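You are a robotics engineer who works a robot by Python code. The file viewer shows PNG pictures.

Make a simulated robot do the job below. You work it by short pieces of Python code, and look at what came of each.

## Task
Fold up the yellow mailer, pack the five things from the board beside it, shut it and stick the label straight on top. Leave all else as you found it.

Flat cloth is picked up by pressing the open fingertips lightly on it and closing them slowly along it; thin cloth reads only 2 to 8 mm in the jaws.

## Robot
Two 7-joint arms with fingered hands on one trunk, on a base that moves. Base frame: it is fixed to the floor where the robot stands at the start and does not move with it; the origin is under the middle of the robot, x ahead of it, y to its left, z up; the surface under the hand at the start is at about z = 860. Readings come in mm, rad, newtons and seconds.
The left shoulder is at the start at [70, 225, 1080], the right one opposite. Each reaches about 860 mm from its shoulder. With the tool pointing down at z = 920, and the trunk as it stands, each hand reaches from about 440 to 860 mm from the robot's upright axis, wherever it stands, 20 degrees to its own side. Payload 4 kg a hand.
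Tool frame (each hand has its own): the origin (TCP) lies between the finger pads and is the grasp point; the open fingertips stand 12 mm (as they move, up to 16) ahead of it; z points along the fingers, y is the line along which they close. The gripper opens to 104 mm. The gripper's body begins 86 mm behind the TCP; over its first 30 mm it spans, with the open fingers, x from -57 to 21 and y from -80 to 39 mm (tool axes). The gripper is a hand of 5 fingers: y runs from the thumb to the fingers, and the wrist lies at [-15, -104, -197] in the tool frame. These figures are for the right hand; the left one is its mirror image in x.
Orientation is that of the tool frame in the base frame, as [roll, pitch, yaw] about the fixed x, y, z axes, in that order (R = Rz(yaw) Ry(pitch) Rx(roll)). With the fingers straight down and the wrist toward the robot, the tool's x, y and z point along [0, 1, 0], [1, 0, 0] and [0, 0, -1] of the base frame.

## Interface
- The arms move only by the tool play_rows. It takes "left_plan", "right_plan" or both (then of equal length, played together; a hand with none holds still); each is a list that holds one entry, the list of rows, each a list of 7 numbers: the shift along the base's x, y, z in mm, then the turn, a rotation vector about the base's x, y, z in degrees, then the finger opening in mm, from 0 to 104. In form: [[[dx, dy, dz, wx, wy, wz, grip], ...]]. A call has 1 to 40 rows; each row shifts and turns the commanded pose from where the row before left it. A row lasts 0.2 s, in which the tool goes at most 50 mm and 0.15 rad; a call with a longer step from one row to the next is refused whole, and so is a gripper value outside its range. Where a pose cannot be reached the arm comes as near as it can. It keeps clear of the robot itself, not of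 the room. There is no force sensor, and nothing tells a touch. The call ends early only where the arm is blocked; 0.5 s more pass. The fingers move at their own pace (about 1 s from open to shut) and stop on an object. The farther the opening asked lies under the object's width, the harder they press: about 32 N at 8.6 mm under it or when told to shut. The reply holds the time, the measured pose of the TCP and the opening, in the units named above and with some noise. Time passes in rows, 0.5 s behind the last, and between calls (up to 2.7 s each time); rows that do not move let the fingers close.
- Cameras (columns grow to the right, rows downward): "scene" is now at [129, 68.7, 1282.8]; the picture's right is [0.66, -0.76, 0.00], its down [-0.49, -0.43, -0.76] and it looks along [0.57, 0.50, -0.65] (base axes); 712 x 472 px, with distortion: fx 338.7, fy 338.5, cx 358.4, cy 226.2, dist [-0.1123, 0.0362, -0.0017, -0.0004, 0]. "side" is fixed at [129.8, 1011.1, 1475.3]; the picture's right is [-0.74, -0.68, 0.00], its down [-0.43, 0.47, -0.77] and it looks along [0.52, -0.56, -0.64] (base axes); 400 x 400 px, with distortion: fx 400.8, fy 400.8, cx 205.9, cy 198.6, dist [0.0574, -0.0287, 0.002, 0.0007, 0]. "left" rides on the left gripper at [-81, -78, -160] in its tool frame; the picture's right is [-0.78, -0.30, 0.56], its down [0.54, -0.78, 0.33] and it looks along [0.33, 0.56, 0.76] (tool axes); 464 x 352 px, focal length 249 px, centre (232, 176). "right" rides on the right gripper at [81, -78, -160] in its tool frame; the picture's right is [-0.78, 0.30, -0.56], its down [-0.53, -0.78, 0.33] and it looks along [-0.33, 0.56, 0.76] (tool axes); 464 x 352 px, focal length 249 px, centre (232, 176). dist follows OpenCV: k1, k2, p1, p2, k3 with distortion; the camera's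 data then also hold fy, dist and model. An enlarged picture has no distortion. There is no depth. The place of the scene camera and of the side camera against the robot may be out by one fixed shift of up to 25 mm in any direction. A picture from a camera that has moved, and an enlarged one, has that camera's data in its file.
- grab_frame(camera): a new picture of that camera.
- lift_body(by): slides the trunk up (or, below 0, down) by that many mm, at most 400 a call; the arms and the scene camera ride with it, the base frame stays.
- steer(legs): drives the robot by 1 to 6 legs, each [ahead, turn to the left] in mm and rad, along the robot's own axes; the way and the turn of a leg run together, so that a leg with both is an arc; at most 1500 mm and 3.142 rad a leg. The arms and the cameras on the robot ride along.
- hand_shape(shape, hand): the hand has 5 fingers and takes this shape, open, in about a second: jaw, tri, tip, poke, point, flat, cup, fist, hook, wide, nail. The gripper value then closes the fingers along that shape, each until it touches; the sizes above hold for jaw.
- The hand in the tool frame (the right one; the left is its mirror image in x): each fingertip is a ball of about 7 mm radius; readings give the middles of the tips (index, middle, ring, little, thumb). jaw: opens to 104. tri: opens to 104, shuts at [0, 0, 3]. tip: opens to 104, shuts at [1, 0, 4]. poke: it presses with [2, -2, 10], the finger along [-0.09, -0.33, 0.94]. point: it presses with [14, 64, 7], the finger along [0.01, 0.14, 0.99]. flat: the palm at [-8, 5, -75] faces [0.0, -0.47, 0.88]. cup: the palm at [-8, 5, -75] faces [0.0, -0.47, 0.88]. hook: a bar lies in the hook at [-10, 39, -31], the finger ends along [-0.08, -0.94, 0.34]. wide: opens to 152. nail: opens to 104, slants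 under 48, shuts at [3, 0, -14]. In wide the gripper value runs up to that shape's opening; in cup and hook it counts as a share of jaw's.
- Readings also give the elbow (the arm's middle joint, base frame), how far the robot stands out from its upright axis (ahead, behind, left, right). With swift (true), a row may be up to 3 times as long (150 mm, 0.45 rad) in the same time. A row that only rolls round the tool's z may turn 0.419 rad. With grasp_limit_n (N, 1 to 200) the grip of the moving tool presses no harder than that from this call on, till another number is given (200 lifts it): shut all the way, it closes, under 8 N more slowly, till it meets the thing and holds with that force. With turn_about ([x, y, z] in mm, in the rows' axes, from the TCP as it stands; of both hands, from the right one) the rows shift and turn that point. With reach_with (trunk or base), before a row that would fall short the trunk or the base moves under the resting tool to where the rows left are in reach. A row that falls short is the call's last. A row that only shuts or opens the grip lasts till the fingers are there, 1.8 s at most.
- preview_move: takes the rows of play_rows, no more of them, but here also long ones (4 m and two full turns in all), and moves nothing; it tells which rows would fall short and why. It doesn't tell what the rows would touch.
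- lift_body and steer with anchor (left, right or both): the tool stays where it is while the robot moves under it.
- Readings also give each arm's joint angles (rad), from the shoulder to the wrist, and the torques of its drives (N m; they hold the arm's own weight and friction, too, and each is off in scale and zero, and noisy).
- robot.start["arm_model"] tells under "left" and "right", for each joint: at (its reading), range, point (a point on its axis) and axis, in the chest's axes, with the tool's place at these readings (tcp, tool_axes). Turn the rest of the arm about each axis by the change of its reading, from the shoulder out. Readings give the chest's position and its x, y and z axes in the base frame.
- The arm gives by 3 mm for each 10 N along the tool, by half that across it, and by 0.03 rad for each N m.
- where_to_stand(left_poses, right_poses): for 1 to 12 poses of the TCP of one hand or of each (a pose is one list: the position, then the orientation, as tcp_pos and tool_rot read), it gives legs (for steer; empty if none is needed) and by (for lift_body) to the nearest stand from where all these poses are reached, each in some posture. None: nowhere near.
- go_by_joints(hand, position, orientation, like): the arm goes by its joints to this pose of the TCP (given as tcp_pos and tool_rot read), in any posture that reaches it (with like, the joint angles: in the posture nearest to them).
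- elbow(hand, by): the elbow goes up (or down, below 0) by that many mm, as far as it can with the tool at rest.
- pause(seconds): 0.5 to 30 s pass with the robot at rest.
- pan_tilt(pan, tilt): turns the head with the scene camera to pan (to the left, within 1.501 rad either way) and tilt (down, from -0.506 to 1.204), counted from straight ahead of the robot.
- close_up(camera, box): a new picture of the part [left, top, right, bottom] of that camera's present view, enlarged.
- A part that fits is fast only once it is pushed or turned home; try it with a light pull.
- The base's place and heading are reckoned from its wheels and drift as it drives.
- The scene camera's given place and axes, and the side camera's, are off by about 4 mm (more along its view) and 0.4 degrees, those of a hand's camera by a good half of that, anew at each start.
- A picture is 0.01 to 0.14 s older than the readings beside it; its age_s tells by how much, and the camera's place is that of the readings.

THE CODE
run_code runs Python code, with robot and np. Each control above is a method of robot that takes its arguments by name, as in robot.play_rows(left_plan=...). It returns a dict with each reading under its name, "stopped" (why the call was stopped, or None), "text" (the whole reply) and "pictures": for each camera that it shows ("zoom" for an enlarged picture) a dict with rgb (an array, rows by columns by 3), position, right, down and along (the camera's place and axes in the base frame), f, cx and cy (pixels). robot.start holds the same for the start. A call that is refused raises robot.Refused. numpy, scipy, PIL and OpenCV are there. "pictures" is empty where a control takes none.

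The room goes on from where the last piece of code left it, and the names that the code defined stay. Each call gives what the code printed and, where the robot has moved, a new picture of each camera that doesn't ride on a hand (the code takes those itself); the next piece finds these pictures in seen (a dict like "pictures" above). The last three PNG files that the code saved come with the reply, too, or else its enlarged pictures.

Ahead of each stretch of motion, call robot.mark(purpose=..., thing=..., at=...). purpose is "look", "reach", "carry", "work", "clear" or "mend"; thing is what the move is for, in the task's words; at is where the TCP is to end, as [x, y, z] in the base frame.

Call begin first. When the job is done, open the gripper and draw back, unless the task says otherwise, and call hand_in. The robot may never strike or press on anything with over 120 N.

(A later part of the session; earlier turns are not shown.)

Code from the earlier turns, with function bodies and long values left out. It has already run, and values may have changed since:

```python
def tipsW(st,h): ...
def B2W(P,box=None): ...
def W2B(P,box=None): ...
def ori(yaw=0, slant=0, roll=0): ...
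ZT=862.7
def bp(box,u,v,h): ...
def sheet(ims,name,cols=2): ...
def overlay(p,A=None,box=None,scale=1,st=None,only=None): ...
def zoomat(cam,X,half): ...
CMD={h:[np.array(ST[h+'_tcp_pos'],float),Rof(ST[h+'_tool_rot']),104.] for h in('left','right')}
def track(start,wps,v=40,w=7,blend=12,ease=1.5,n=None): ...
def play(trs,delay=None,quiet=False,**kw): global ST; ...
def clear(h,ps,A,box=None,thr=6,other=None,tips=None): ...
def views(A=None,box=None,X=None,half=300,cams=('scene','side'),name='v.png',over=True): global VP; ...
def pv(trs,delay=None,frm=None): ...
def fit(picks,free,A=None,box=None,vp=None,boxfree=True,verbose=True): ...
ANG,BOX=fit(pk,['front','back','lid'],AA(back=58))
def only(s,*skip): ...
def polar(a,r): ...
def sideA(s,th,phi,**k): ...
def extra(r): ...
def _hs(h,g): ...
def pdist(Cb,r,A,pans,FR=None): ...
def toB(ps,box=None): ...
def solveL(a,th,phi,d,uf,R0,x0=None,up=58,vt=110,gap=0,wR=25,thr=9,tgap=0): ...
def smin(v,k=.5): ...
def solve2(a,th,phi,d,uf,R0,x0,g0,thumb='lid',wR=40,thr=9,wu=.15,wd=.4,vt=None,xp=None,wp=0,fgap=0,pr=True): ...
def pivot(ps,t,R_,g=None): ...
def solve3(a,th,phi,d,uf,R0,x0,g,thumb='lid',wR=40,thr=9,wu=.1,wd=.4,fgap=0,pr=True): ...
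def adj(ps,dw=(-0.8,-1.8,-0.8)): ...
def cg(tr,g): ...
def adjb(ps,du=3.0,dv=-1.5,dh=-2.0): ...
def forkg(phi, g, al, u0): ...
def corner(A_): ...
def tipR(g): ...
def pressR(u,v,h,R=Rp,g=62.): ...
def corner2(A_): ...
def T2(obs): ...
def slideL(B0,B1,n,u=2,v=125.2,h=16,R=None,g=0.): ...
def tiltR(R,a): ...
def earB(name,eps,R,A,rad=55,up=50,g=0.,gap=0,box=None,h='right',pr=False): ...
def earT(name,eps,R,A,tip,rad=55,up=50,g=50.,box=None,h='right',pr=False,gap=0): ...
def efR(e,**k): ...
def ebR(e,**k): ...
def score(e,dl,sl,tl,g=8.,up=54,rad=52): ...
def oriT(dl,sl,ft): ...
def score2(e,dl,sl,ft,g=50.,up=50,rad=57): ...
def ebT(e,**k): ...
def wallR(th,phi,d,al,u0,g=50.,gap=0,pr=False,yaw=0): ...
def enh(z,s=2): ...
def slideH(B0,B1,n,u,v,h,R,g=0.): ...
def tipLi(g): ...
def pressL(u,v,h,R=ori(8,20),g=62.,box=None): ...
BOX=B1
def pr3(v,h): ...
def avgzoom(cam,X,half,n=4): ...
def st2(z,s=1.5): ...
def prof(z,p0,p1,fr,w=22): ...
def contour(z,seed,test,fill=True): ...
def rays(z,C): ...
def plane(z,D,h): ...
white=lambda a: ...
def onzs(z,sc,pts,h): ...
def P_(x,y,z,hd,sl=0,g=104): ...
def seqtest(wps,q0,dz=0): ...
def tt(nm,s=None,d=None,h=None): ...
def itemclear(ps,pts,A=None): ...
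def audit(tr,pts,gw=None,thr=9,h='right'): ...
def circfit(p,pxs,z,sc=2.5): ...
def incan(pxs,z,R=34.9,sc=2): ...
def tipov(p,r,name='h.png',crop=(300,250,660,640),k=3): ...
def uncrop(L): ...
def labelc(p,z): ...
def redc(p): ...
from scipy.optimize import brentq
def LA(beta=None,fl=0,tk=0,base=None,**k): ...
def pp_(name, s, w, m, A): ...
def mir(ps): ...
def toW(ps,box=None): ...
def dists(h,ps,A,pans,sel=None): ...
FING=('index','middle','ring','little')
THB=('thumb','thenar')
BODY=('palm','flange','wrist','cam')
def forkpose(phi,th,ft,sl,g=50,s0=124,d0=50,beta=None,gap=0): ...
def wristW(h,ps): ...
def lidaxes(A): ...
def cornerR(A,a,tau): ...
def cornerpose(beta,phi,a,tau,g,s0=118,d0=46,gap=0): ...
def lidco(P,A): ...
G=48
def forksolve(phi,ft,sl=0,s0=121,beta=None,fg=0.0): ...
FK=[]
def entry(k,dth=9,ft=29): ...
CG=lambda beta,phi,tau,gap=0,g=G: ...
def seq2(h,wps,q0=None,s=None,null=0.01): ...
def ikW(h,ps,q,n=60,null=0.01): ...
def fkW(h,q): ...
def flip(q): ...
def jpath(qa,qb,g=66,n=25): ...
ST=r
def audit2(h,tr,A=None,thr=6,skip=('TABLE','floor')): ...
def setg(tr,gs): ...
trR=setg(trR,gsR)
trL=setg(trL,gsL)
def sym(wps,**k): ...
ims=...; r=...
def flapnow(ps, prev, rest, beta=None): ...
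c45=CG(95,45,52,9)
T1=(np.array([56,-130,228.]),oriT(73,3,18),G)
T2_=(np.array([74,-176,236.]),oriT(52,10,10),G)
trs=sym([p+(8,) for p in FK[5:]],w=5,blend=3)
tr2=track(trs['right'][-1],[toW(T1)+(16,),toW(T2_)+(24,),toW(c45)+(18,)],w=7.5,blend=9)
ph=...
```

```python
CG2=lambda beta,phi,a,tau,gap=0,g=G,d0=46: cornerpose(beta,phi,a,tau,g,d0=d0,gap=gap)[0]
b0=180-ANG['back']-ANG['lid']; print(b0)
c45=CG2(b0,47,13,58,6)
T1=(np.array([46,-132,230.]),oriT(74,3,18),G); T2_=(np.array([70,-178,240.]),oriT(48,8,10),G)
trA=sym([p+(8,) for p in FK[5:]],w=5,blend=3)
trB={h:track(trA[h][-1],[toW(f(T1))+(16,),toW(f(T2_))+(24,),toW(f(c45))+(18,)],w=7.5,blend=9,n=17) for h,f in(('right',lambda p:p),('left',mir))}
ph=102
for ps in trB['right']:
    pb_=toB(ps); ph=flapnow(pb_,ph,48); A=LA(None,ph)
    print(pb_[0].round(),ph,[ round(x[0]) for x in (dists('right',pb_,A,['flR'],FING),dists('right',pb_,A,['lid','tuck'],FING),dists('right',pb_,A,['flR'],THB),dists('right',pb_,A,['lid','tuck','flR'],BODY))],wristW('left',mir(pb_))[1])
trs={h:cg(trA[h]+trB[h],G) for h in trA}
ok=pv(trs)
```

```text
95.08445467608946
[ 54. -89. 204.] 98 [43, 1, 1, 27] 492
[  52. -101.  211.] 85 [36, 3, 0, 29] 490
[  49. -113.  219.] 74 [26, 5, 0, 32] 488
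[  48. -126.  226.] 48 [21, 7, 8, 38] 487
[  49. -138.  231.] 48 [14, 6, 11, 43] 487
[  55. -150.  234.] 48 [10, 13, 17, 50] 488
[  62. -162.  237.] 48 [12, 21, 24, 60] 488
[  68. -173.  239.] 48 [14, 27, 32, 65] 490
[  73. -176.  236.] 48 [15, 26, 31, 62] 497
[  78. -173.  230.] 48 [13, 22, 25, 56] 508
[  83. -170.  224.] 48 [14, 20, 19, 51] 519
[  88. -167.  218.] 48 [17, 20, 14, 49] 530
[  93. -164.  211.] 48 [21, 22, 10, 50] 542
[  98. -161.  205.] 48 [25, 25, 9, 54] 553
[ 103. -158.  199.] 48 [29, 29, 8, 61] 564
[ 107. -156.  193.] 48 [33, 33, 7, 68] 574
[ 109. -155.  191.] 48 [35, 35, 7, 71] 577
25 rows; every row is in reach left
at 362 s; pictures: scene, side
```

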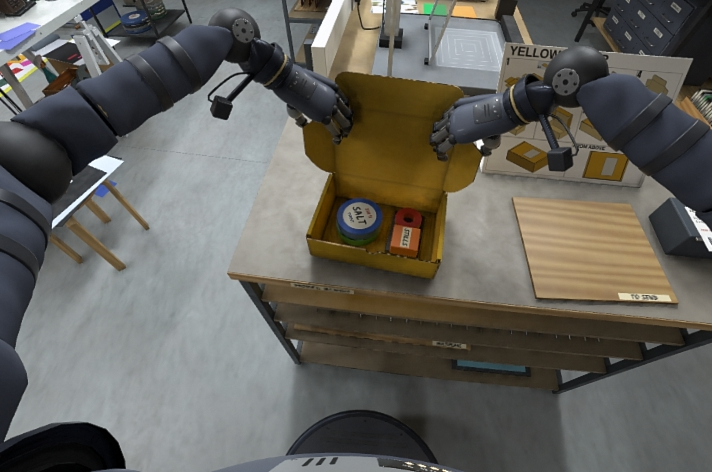

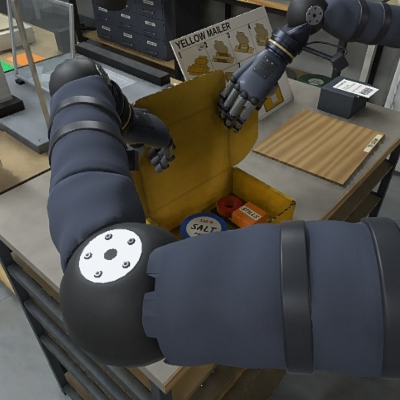

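```python
T3=toB(trB['right'][9])
trB2={h:track(trA[h][-1],[toW(f(T1))+(16,),toW(f(T2_))+(24,),toW(f(T3))+(18,)],w=7.5,blend=9,n=11) for h,f in(('right',lambda p:p),('left',mir))}
trs={h:cg(trA[h]+trB2[h],G) for h in trA}
if pv(trs):
    r=play(trs)
    A1=LA(None,48)
    views(A=A1,X=bp(BOX,70,0,170),half=170,cams=('scene','side'))
    ims=[overlay(robot.grab_frame(camera=c)['pictures'][c],A1,BOX,1.6,ST,only=['lid','tuck','flL','flR','front']) for c in('left','right')]; sheet(ims,'h.png')
```

```text
19 rows; every row is in reach left 
t 366.4 stopped: None base [-39.2, 498.3, 0.075] chest z 1300.8
left [598.7, 708.5, 1092.3] [2.916, 0.036, 0.768] grip 46.7 jaw 
   q [1.339, 0.784, -1.323, 1.403, 1.726, -0.805, -0.391] tau [17.38, 1.33, 10.23, 0.83, 0.43, 0.91, -0.02] elbow [232.2, 963.0, 1249.9]
right [570.9, 360.3, 1092.6] [2.919, -0.032, 2.211] grip 48.1 jaw 
   q [1.028, 0.908, -0.965, 1.805, 1.126, -0.939, 0.248] tau [15.4, 3.41, 6.48, 2.23, -0.24, 0.93, -0.07] elbow [248.3, 46.4, 1197.9]
left off [ 1.27  2.29 -0.22] [-0.17  0.02 -0.36] tips [[-6.2, 30.9, 3.7], [10.6, 30.9, 4.2], [27.7, 30.7, 0.4], [42.1, 33.5, -11.9], [0.7, -31.1, 2.7]]
right off [ 0.68 -0.74  0.08] [-0.11 -0.    0.07] tips [[6.2, 29.3, 4.4], [-11.4, 31.1, 4.1], [-27.1, 30.9, -0.2], [-42.4, 33.8, -12.4], [0.0, -31.9, 3.1]]
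at 366 s; pictures: scene, side, scene_v.png, side_v.png, h.png
```

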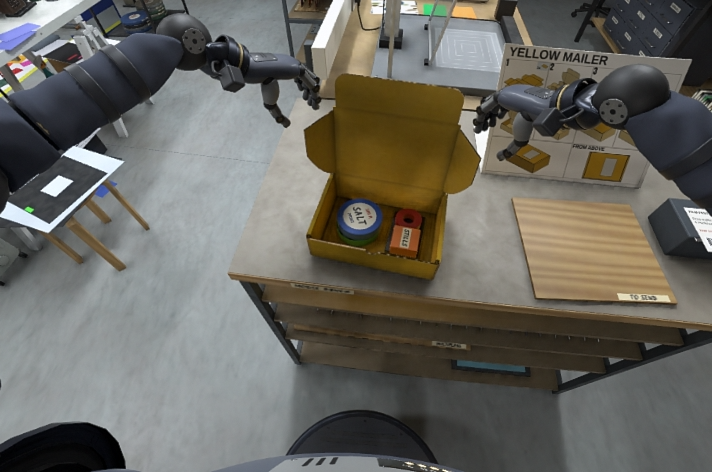

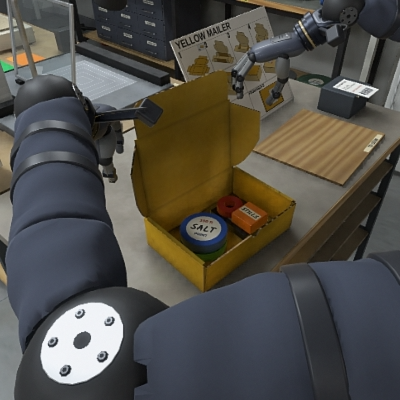

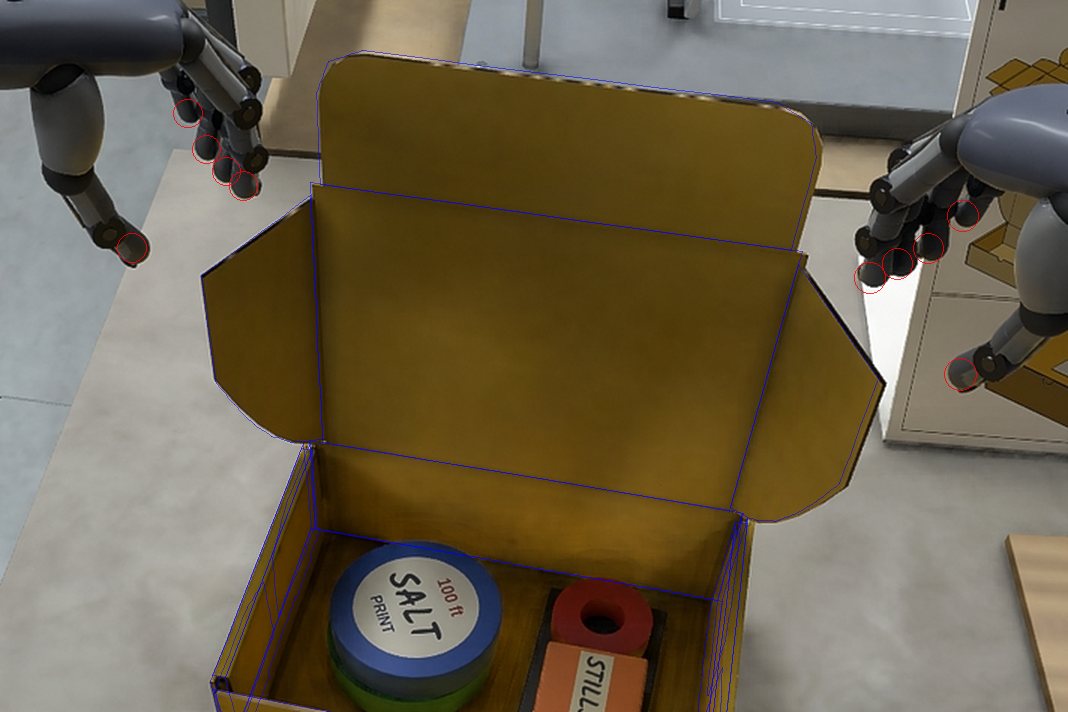

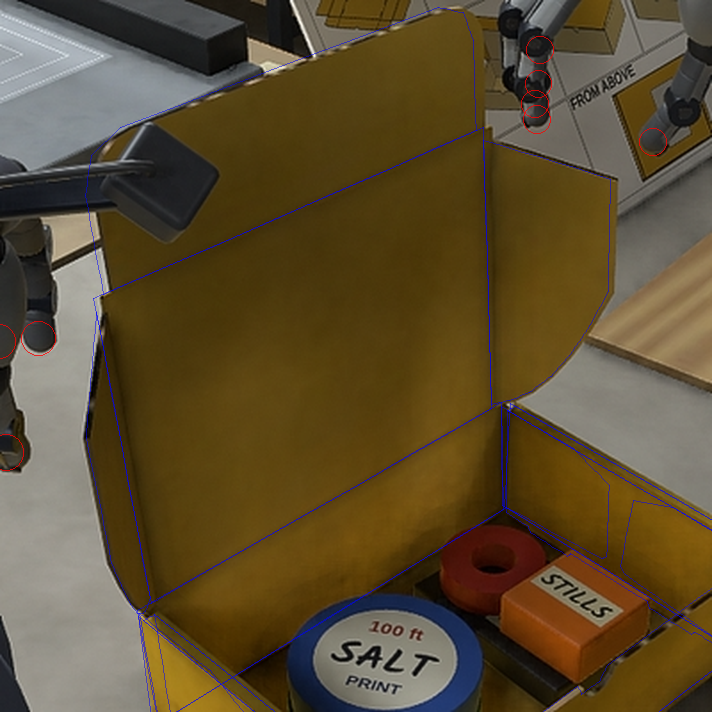

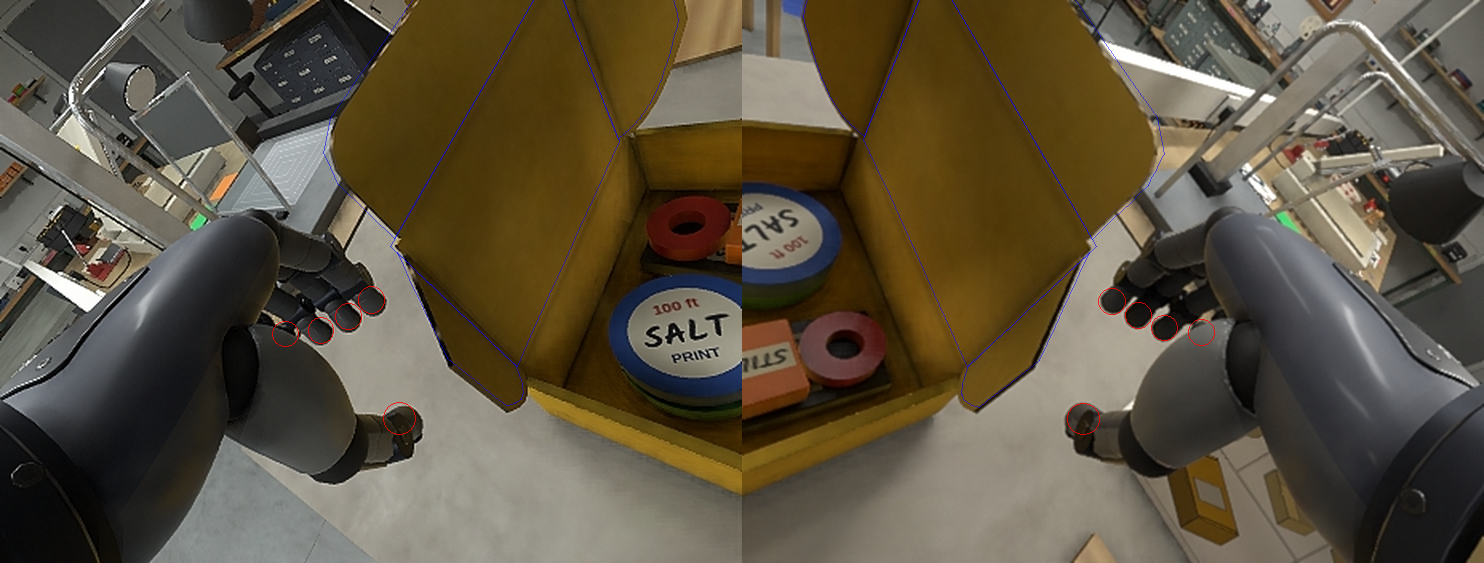

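```python
ANG['lid']=0.3; ANG['flL']=ANG['flR']=47; b0=180-ANG['back']-ANG['lid']
wps=[CG2(b0,47,13,58,5)+(16,),CG2(b0,60,16,56)+(8,),CG2(b0,75,19,54)+(8,),CG2(b0-1,88,22,53)+(8,),CG2(b0-5,97,23,52)+(8,),CG2(82,98,23,50)+(8,),CG2(74,98,23,47)+(8,)]
print(dists('right',wps[-1],LA(74,98),['lid'],FING))
trs=sym(wps,w=6,blend=4); trs={h:cg(t,G) for h,t in trs.items()}
trs['left']=[(p+np.array([-0.6,-1.6,0])*min(1,i/5),R,g) for i,(p,R,g) in enumerate(trs['left'])]
LOFF=np.array([-0.6,-1.6,0])
if pv(trs):
    robot.mark(purpose='work',thing='lower the mailer lid with its flaps inside',at=list(toW(CG2(45,98,23,30))[0]))
    r=play(trs)
    A1=LA(74,95)
    views(A=A1,X=bp(BOX,40,0,130),half=150,cams=('scene','side'))
    ims=[overlay(robot.grab_frame(camera=c)['pictures'][c],A1,BOX,1.6,ST,only=['lid','tuck','flL','flR','front','spL','spR']) for c in('left','right')]; sheet(ims,'h.png')
```

```text
(0.9530190694686009, 'lid', 'indextip')
20 rows; every row is in reach left 
t 371.0 stopped: None base [-39.2, 498.3, 0.075] chest z 1298.1
left [556.4, 648.7, 1046.2] [2.816, 0.616, 0.879] grip 47.6 jaw 
   q [1.049, 0.761, -1.159, 1.398, 2.033, -0.71, -0.278] tau [16.74, 2.62, 9.05, 2.9, 0.85, 0.32, 0.05] elbow [214.3, 960.5, 1181.8]
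right [537.7, 425.1, 1047.0] [2.831, -0.617, 2.095] grip 48.1 jaw 
   q [0.719, 0.853, -0.841, 1.785, 1.278, -0.625, 0.48] tau [14.78, 3.75, 5.71, 3.98, 0.24, 0.88, 0.0] elbow [216.4, 55.8, 1135.6]
left off [1.61 4.18 0.48] [-0.34 -0.31 -0.31] tips [[-6.2, 30.9, 3.7], [10.6, 30.9, 4.2], [27.7, 30.7, 0.4], [42.1, 33.5, -11.9], [-0.6, -31.0, 3.3]]
right off [-0.41 -1.87  1.28] [-0.01  0.27  0.22] tips [[6.2, 29.3, 4.4], [-11.4, 31.1, 4.1], [-27.1, 30.9, -0.2], [-42.4, 33.8, -12.4], [0.3, -31.9, 2.9]]
at 371 s; pictures: scene, side, scene_v.png, side_v.png, h.png
```

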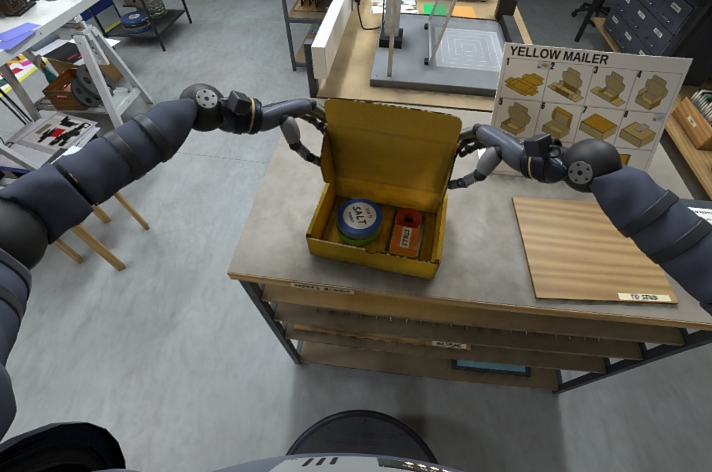

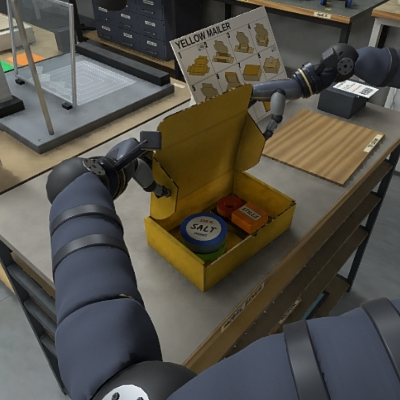

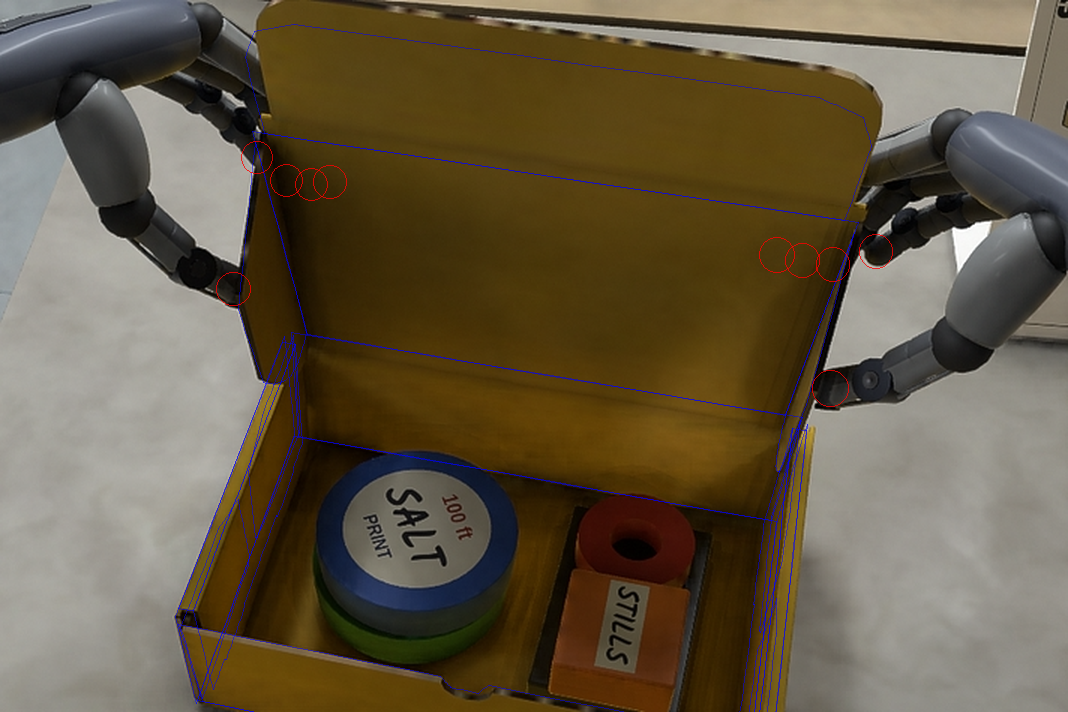

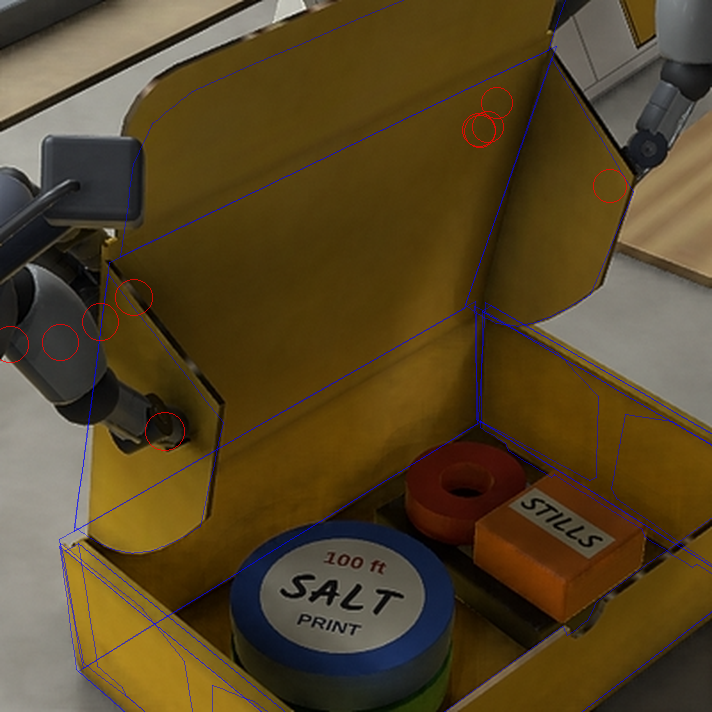

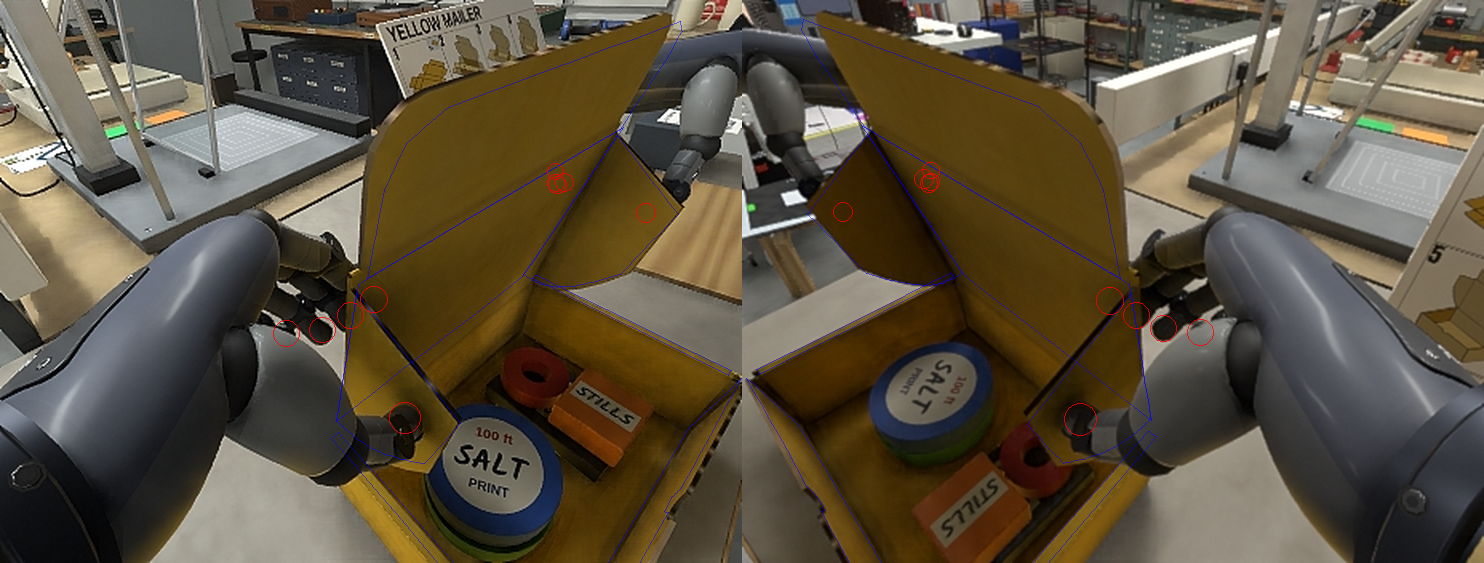

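```python
picks=[('scene',(263,115),'lid',(322.3,118)),('scene',(866,206),'lid',(322.3,-118)),('scene',(835,68),'tuck',(390,-91)),
('scene',(238,300),'flL',(293.3,181.4)),('scene',(260,378),'flL',(229.5,181.4)),('scene',(815,400),'flR',(293.3,-181.4)),('scene',(779,470),'flR',(229.5,-181.4)),
('side',(105,241),'lid',(322.3,118)),('side',(549,33),'lid',(322.3,-118)),('side',(222,403),'flL',(293.3,181.4)),('side',(210,518),'flL',(229.5,181.4)),('side',(634,180),'flR',(293.3,-181.4)),('side',(603,288),'flR',(229.5,-181.4))]
A2,B2=fit(picks,['back','lid','tuck','flL','flR'],A1,BOX,boxfree=False)
print('beta',180-A2['back']-A2['lid'])
for h in('right','left'): print(h,lidco(W2B(tipsW(ST,h))-[0,0,ZT],A2))
views(A=A2,X=bp(BOX,30,0,110),half=150,cams=('scene','side'))
zs=[zoomat('scene',bp(BOX,65,s*120,85),45) for s in(1,-1)]; sheet([enh(z,1) for z in zs],'h.png')
```

```text
box [505.97 539.76] -4.51 {'back': 93.1, 'lid': 7.9, 'tuck': -0.0, 'flL': 95.6, 'flR': 94.8} res mm [3.48 1.97 3.51 2.21 1.11 4.19 1.31 3.15 1.06 0.34 0.47 2.26 1.36]
beta 78.92284904727889
right [[ 120.8  -93.3    6.5]
 [ 109.6 -104.6   14.2]
 [ 102.5 -118.    20.3]
 [ 101.8 -134.7   30.8]
 [ 113.5 -122.4  -47.2]]
left [[120.8  93.9   8.9]
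 [109.4 104.8  14.7]
 [101.  118.7  21.3]
 [101.  135.   31.4]
 [112.1 122.3 -45.7]]
at 371 s; pictures: scene_v.png, side_v.png, h.png
```

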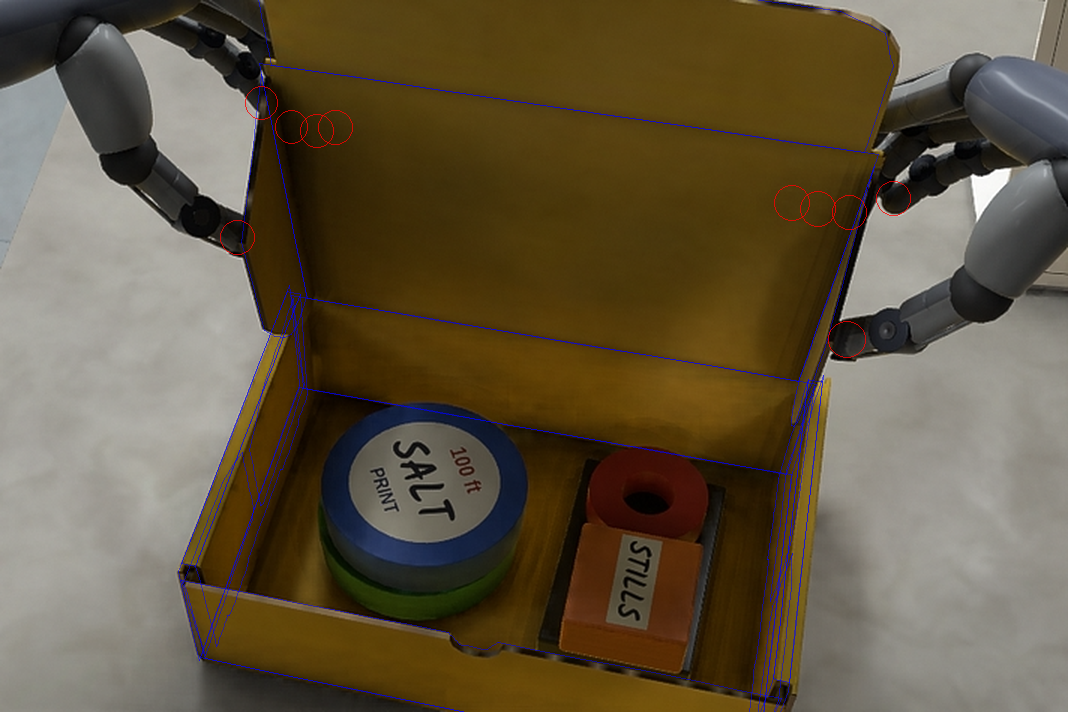

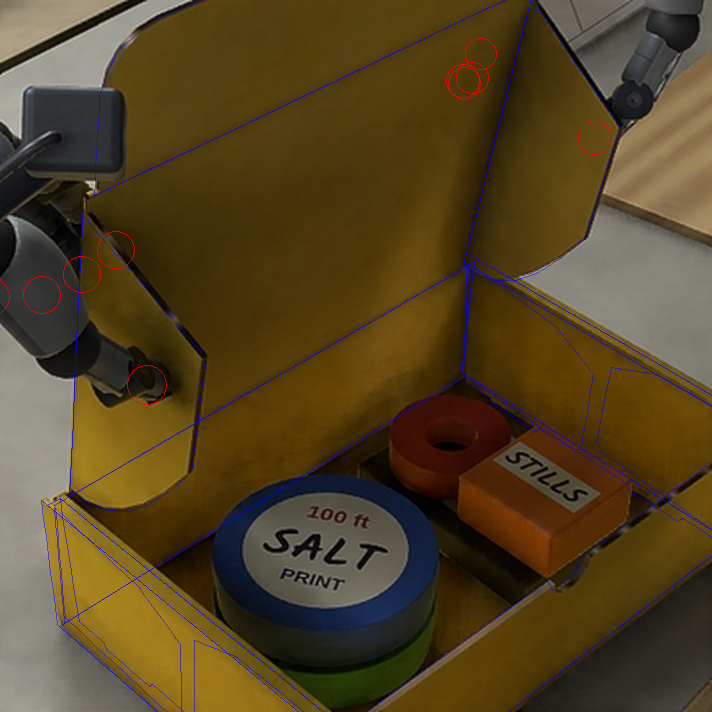

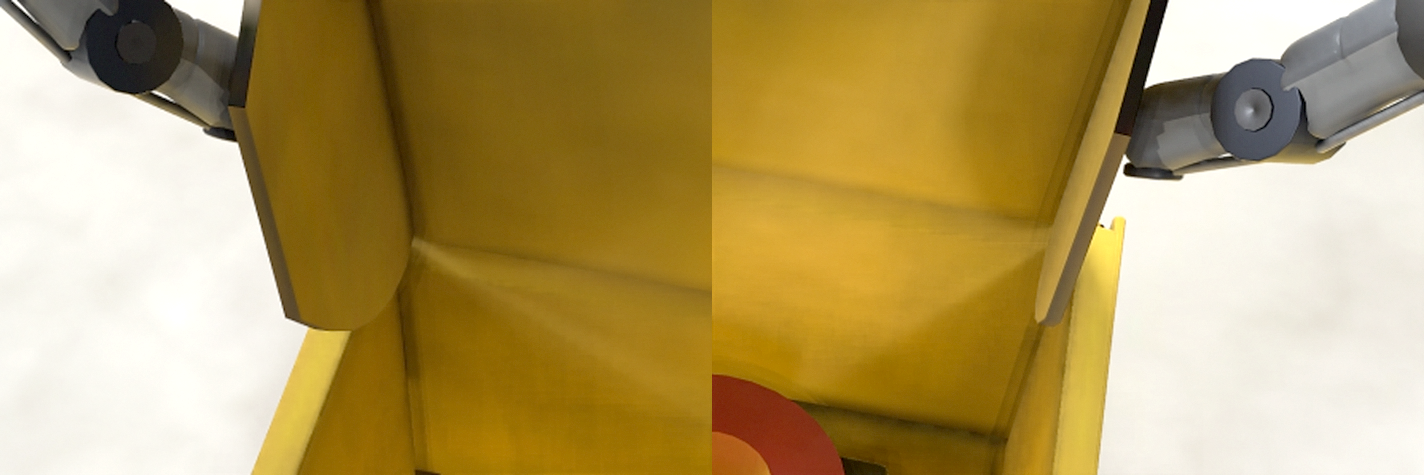

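```python
ANG['back']=93.0
wps=[CG2(b,98,23,t)+(9,) for b,t in [(72,45),(64,41),(56,37),(50,34),(44,31)]]
def symo(wps,**k):
    trR=track(CMD['right'],[toW(w[:3])+tuple(w[3:]) for w in wps],**k); k2=dict(k); k2['n']=len(trR)
    trL=track(CMD['left'],[(toW(mir(w[:3]))[0]+LOFF,)+toW(mir(w[:3]))[1:]+tuple(w[3:]) for w in wps],**k2)
    return {'right':trR,'left':trL}
trs=symo(wps,w=6,blend=5); trs={h:cg(t,G) for h,t in trs.items()}
print(dists('right',wps[-1],LA(44,95),['outR','spR','inR','front','tuck'],None))
if pv(trs):
    r=play(trs)
    A1=LA(44,93)
    views(A=A1,X=bp(BOX,-10,0,110),half=160,cams=('scene','side'))
    ims=[overlay(robot.grab_frame(camera=c)['pictures'][c],A1,BOX,1.6,ST,only=['lid','tuck','flL','flR','front','spL','spR']) for c in('left','right')]; sheet(ims,'h.png')
```

```text
(28.57463038901694, 'tuck', 'index')
10 rows; every row is in reach left 
t 373.5 stopped: None base [-39.2, 498.3, 0.075] chest z 1300.4
left [499.0, 651.4, 1007.2] [2.305, 0.47, 0.479] grip 47.6 jaw 
   q [0.536, 0.717, -0.717, 1.422, 2.412, -0.796, -1.14] tau [12.75, 4.36, 7.23, 4.24, 0.79, -0.22, 0.07] elbow [136.6, 945.4, 1089.6]
right [479.3, 429.4, 1006.1] [2.307, -0.468, 2.502] grip 47.4 jaw 
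   q [0.173, 0.731, -0.483, 1.81, 2.021, -0.394, -0.84] tau [9.51, 6.36, 3.84, 6.13, 0.41, -0.12, 0.0] elbow [114.2, 69.6, 1054.3]
left off [1.81 1.82 1.08] [-0.11  0.1  -0.1 ] tips [[-6.2, 30.9, 3.7], [10.6, 30.9, 4.2], [27.7, 30.7, 0.4], [42.1, 33.5, -11.9], [-0.2, -33.3, 3.1]]
right off [-1.13 -1.6  -0.02] [-0.03  0.06 -0.03] tips [[6.2, 30.8, 3.7], [-11.4, 31.1, 4.1], [-27.1, 30.9, -0.2], [-42.4, 33.8, -12.4], [-0.3, -31.7, 4.5]]
at 373 s; pictures: scene, side, scene_v.png, side_v.png, h.png
```

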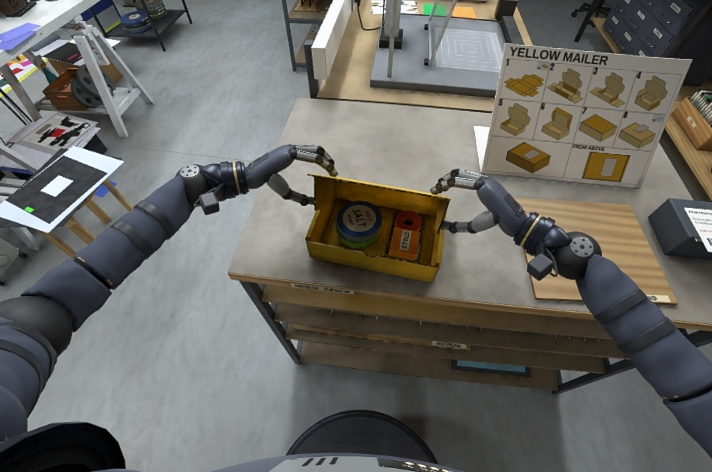

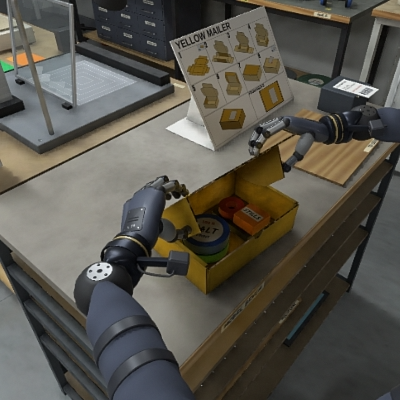

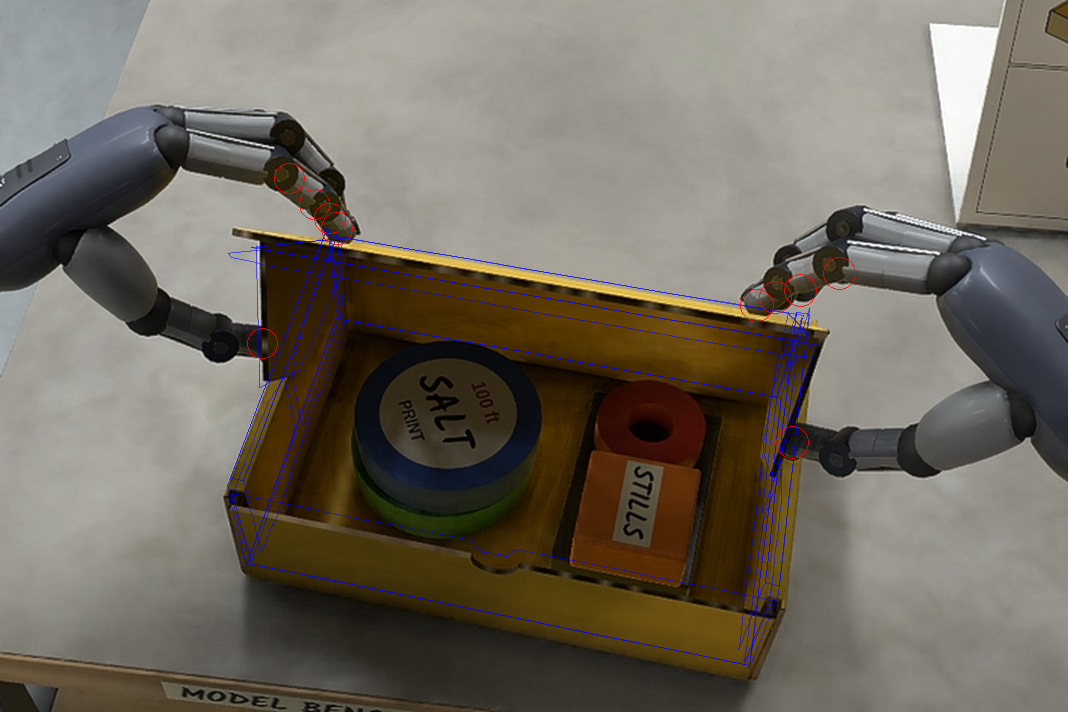

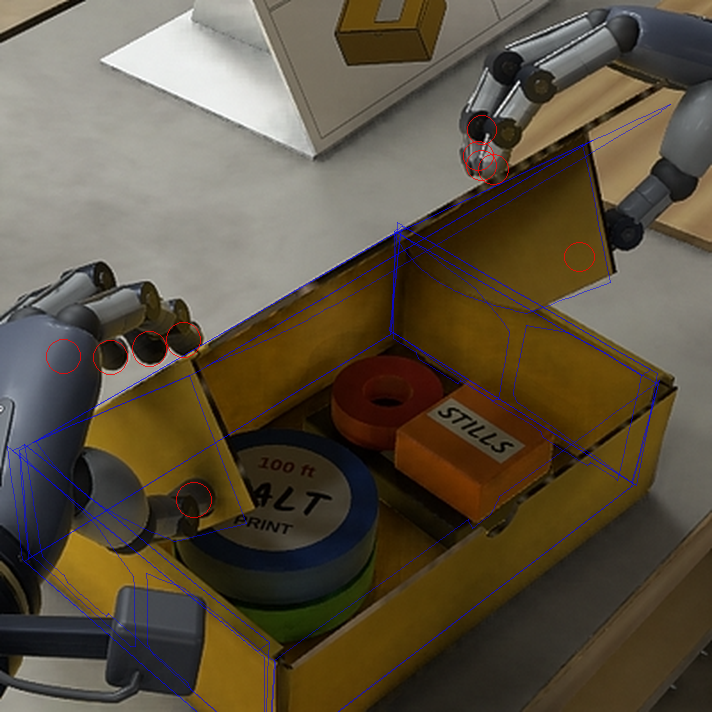

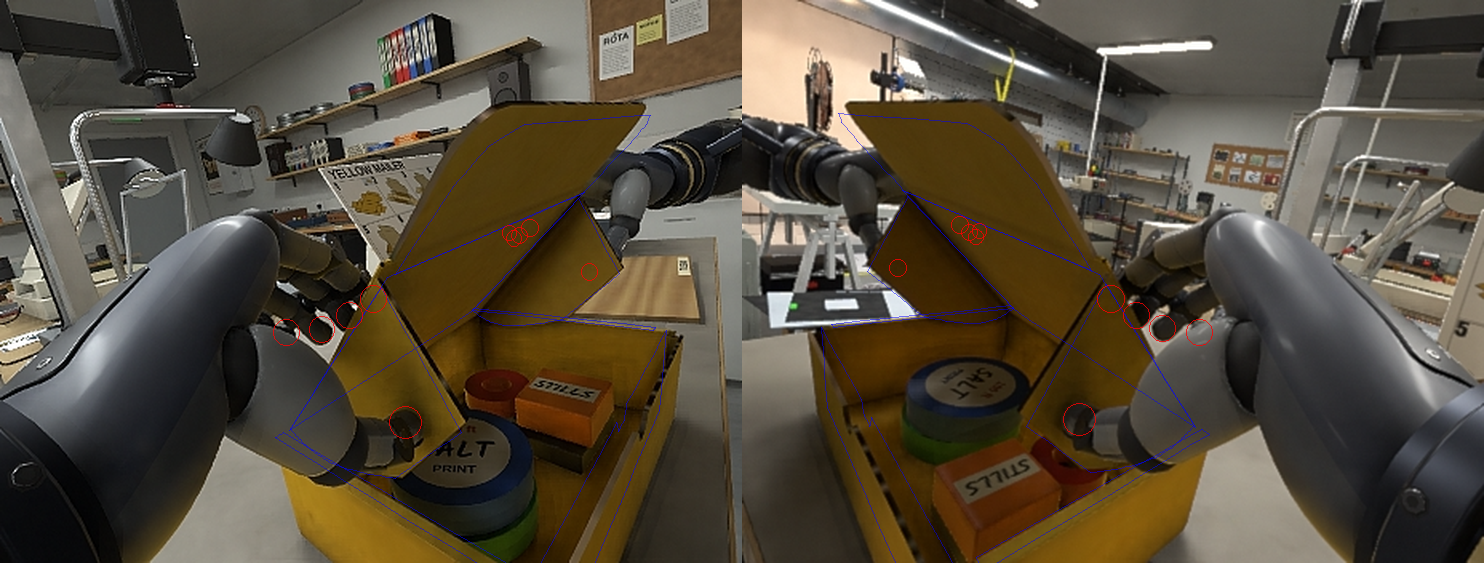

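```python
picks=[('scene',(243,575),'front',(-84.3,126),-2.8),('scene',(752,678),'front',(-84.3,-126),-2.8),('scene',(232,507),'front',(-157.6,126)),('scene',(778,617),'front',(-157.6,-126)),
('scene',(828,331),'lid',(322.3,-118)),('scene',(775,474),'flR',(293.3,-181.4)),('scene',(264,380),'flL',(293.3,181.4)),
('side',(285,665),'front',(-157.6,126)),('side',(672,388),'front',(-157.6,-126)),('side',(652,497),'front',(-84.3,-126),-2.8),('side',(200,352),'lid',(322.3,118)),('side',(252,511),'flL',(293.3,181.4)),('side',(615,273),'flR',(293.3,-181.4)),('side',(590,122),'lid',(322.3,-118))]
A2,B2=fit(picks,['back','lid','front','flL','flR'],A1,BOX)
print('beta',180-A2['back']-A2['lid'])
for h in('right','left'): print(h,lidco(W2B(tipsW(ST,h),B2)-[0,0,ZT],A2))
views(A=A2,box=B2,X=bp(B2,-10,0,110),half=160,cams=('scene','side'))
ims=[overlay(robot.grab_frame(camera=c)['pictures'][c],A2,B2,1.6,ST,only=['lid','tuck','flL','flR','front','spL','spR']) for c in('left','right')]; sheet(ims,'h.png')
```

```text
box [499.13 537.76] -4.67 {'back': 90.8, 'lid': 42.1, 'front': 86.3, 'flL': 93.0, 'flR': 95.7} res mm [4.51 2.62 1.14 1.47 0.47 0.22 0.78 1.87 1.71 3.   1.38 1.26 1.01 2.04]
beta 47.05045822694048
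right [[ 121.1  -91.7    5.3]
 [ 106.1  -99.6    9.8]
 [  95.1 -110.4   14.8]
 [  88.7 -126.2   25. ]
 [ 112.2 -118.7  -50.8]]
left [[120.9  95.4   7.3]
 [106.4 102.9  11.3]
 [ 93.9 114.1  16.4]
 [ 88.4 129.6  26.3]
 [113.1 123.7 -50.1]]
at 373 s; pictures: scene_v.png, side_v.png, h.png
```

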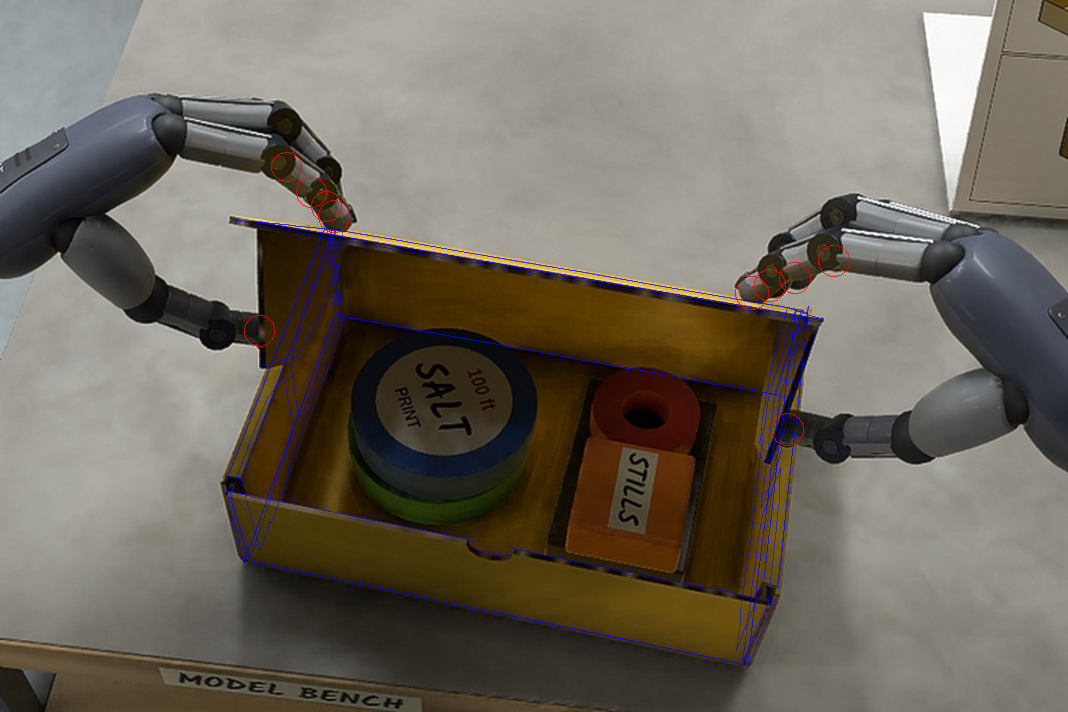

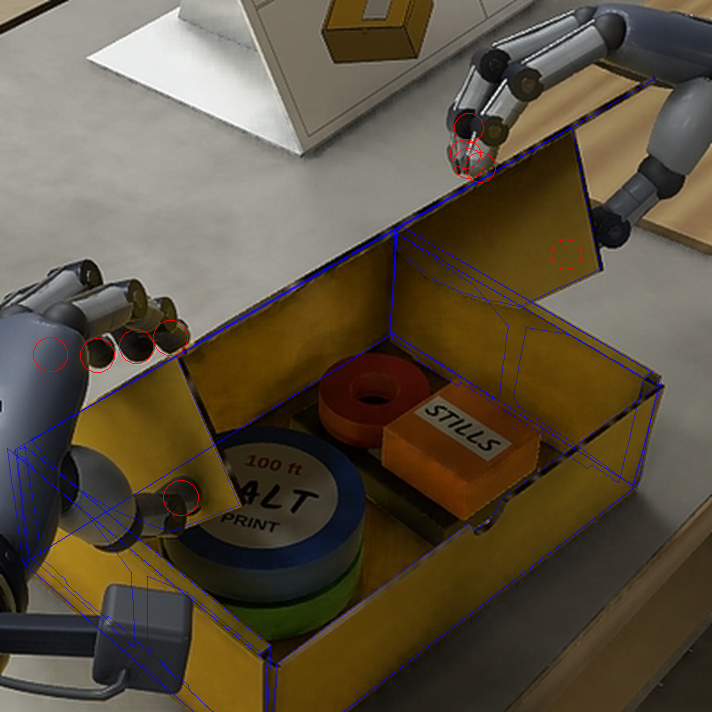

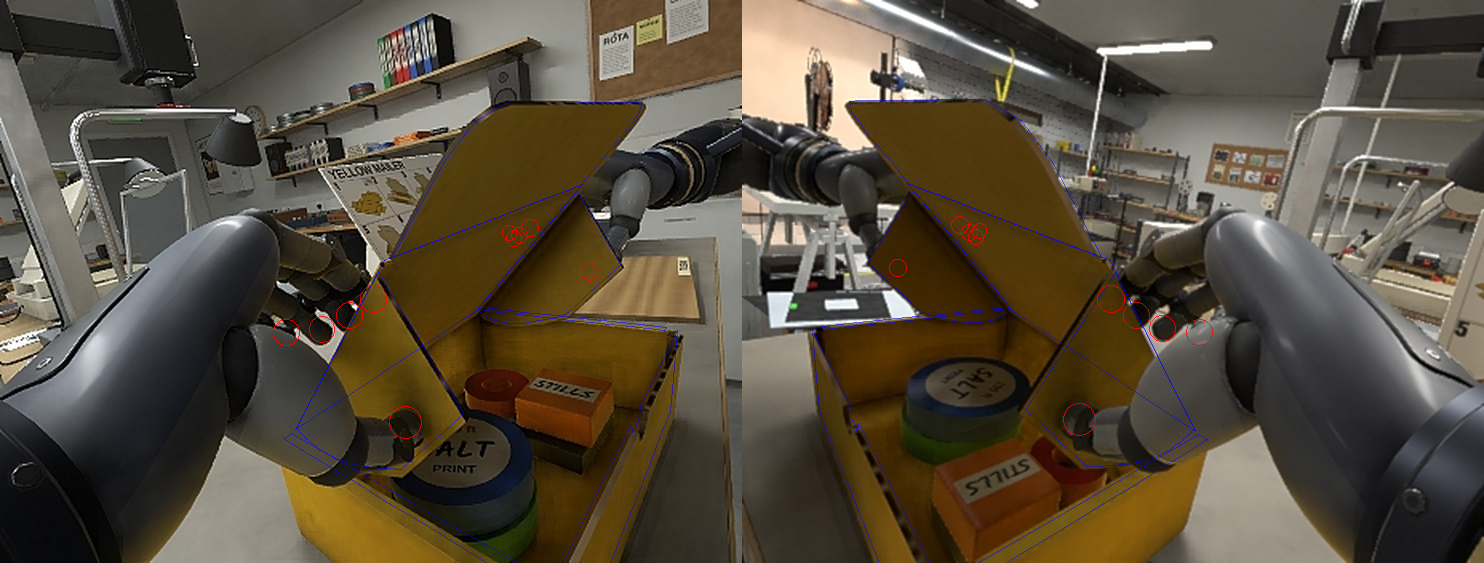

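```python
BOX=dict(c=B2['c']+[-0.5,1.0],yaw=B2['yaw']); ANG.update(back=91.0,lid=42.0,flL=90,flR=90,front=86.3)
A=dict(ANG); es,en=lidaxes(A)
def lid2box(s,v,n,A): return pp_('lid',s,v,n,A)
cR=toB(CMD['right']); T48=_hs('right',48)[3]; T71=_hs('right',71)[3]
print('cmd idx',lidco(cR[0]+cR[1]@T48[0],A),'thumb',lidco(cR[0]+cR[1]@T48[4],A))
idx=cR[0]+cR[1]@T48[0]; Rp_=cornerR(A,19,31)
P1=(idx+[0,-4,0]-Rp_@T71[0],Rp_,71); P2=(idx+[0,13,0]-Rp_@T71[0],Rp_,71)
for P in(P1,P2): print(lidco(P[0]+P[1]@T71[0],A),lidco(P[0]+P[1]@T71[4],A),dists('right',P,A,['flR'],THB),dists('right',P,A,['spR','outR','inR'],None),dists('right',P,A,['lid','tuck'],FING))
VL=-50
def tuckpose(beta,psi,t0=46,v=VL,gap=0,fg=1.0,sl0=0,g=G,base=None):
    A=LA(beta,90,psi,base); T=_hs('left',g)[3][4]
    def mk(sl):
        R=ori(0,sl); f=lambda m: dists('left',(pp_('tuck',t0,v,m,A)-R@T,R,g),A,['tuck'],THB)[0]-gap
        m=45
        while f(m)>0 and m>0: m-=2
        m=brentq(f,m,m+2); return (pp_('tuck',t0,v,m,A)-R@T,R,g)
    ff=lambda sl: dists('left',mk(sl),A,['lid','tuck'],FING)[0]-fg
    sl=sl0
    if ff(sl)<0:
        while ff(sl)<0: sl+=4
        sl=brentq(ff,sl-4,sl)
    return mk(sl),sl,A
for beta,psi in [(47,0),(46,20),(46,40),(46,60),(46,75),(46,90),(46,106),(35,106),(22,106),(19,106)]:
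    ps,sl,A_=tuckpose(beta,psi); tips=_hs('left',G)[3]@ps[1].T+ps[0]
    print(beta,psi,round(sl),ps[0].round(),'idx',lidco(tips[0],A_),'tip',pp_('tuck',67.7,0,1.4,A_).round(1),clear('left',toW(ps),A_,thr=-0.5,other=toW(P2)),dists('left',ps,A_,['front'])[0].__round__(1))
```

```text
cmd idx [119.8 -91.    6.9] thumb [ 111.9 -118.9  -49.3]
[119.8 -95.    6.9] [ 114.9 -126.3  -73.2] (3.96509244976534, 'flR', 'thumbtip') (24.682746817753667, 'spR', 'thumbtip') (-1.4677928144772387, 'lid', 'indextip')
[119.8 -78.    6.9] [ 114.9 -109.3  -73.2] (-0.9448615353369956, 'flR', 'thumbtip') (27.006931143336878, 'inR', 'thumbtip') (-1.4677928144772387, 'lid', 'indextip')
47 0 0 [-22. -50. 235.] idx [167.2 -56.   54.6] tip [-74.3   0.  242.9]  155.2
46 20 0 [-37. -50. 222.] idx [166.6 -56.   37.6] tip [-91.5   0.  221.4]  139.3
46 40 0 [-44. -50. 207.] idx [161.3 -56.   22.2] tip [-98.4   0.  198.9]  124.1
46 60 0 [-46. -50. 191.] idx [151.3 -56.    9.7] tip [-97.3   0.  175.4] OTHER indextip/indextip:24.5 107.8
46 75 10 [-45. -50. 184.] idx [149.2 -56.    9.7] tip [-91.1   0.  158.8] OTHER indextip/indextip:22.8 96.1
46 90 16 [-41. -50. 177.] idx [143.8 -56.    9.6] tip [-80.9   0.  144.4] OTHER indextip/indextip:18.7 86.0
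46 106 18 [-32. -50. 168.] idx [132.1 -56.    9.6] tip [-66.3   0.  132.5] OTHER indextip/indextip:11.2 78.7
35 106 29 [-49. -50. 144.] idx [132.1 -56.    9.6] tip [-75.1   0.  102.9] OTHER indextip/indextip:20.5 47.0
22 106 42 [-61. -50. 113.] idx [132.1 -56.    9.6] tip [-78.    0.   66.5]  9.2
19 106 45 [-63. -50. 105.] idx [132.1 -56.    9.6] tip [-77.5   0.   58.1]  1.0
at 373 s; pictures: none, as the robot has not moved
```

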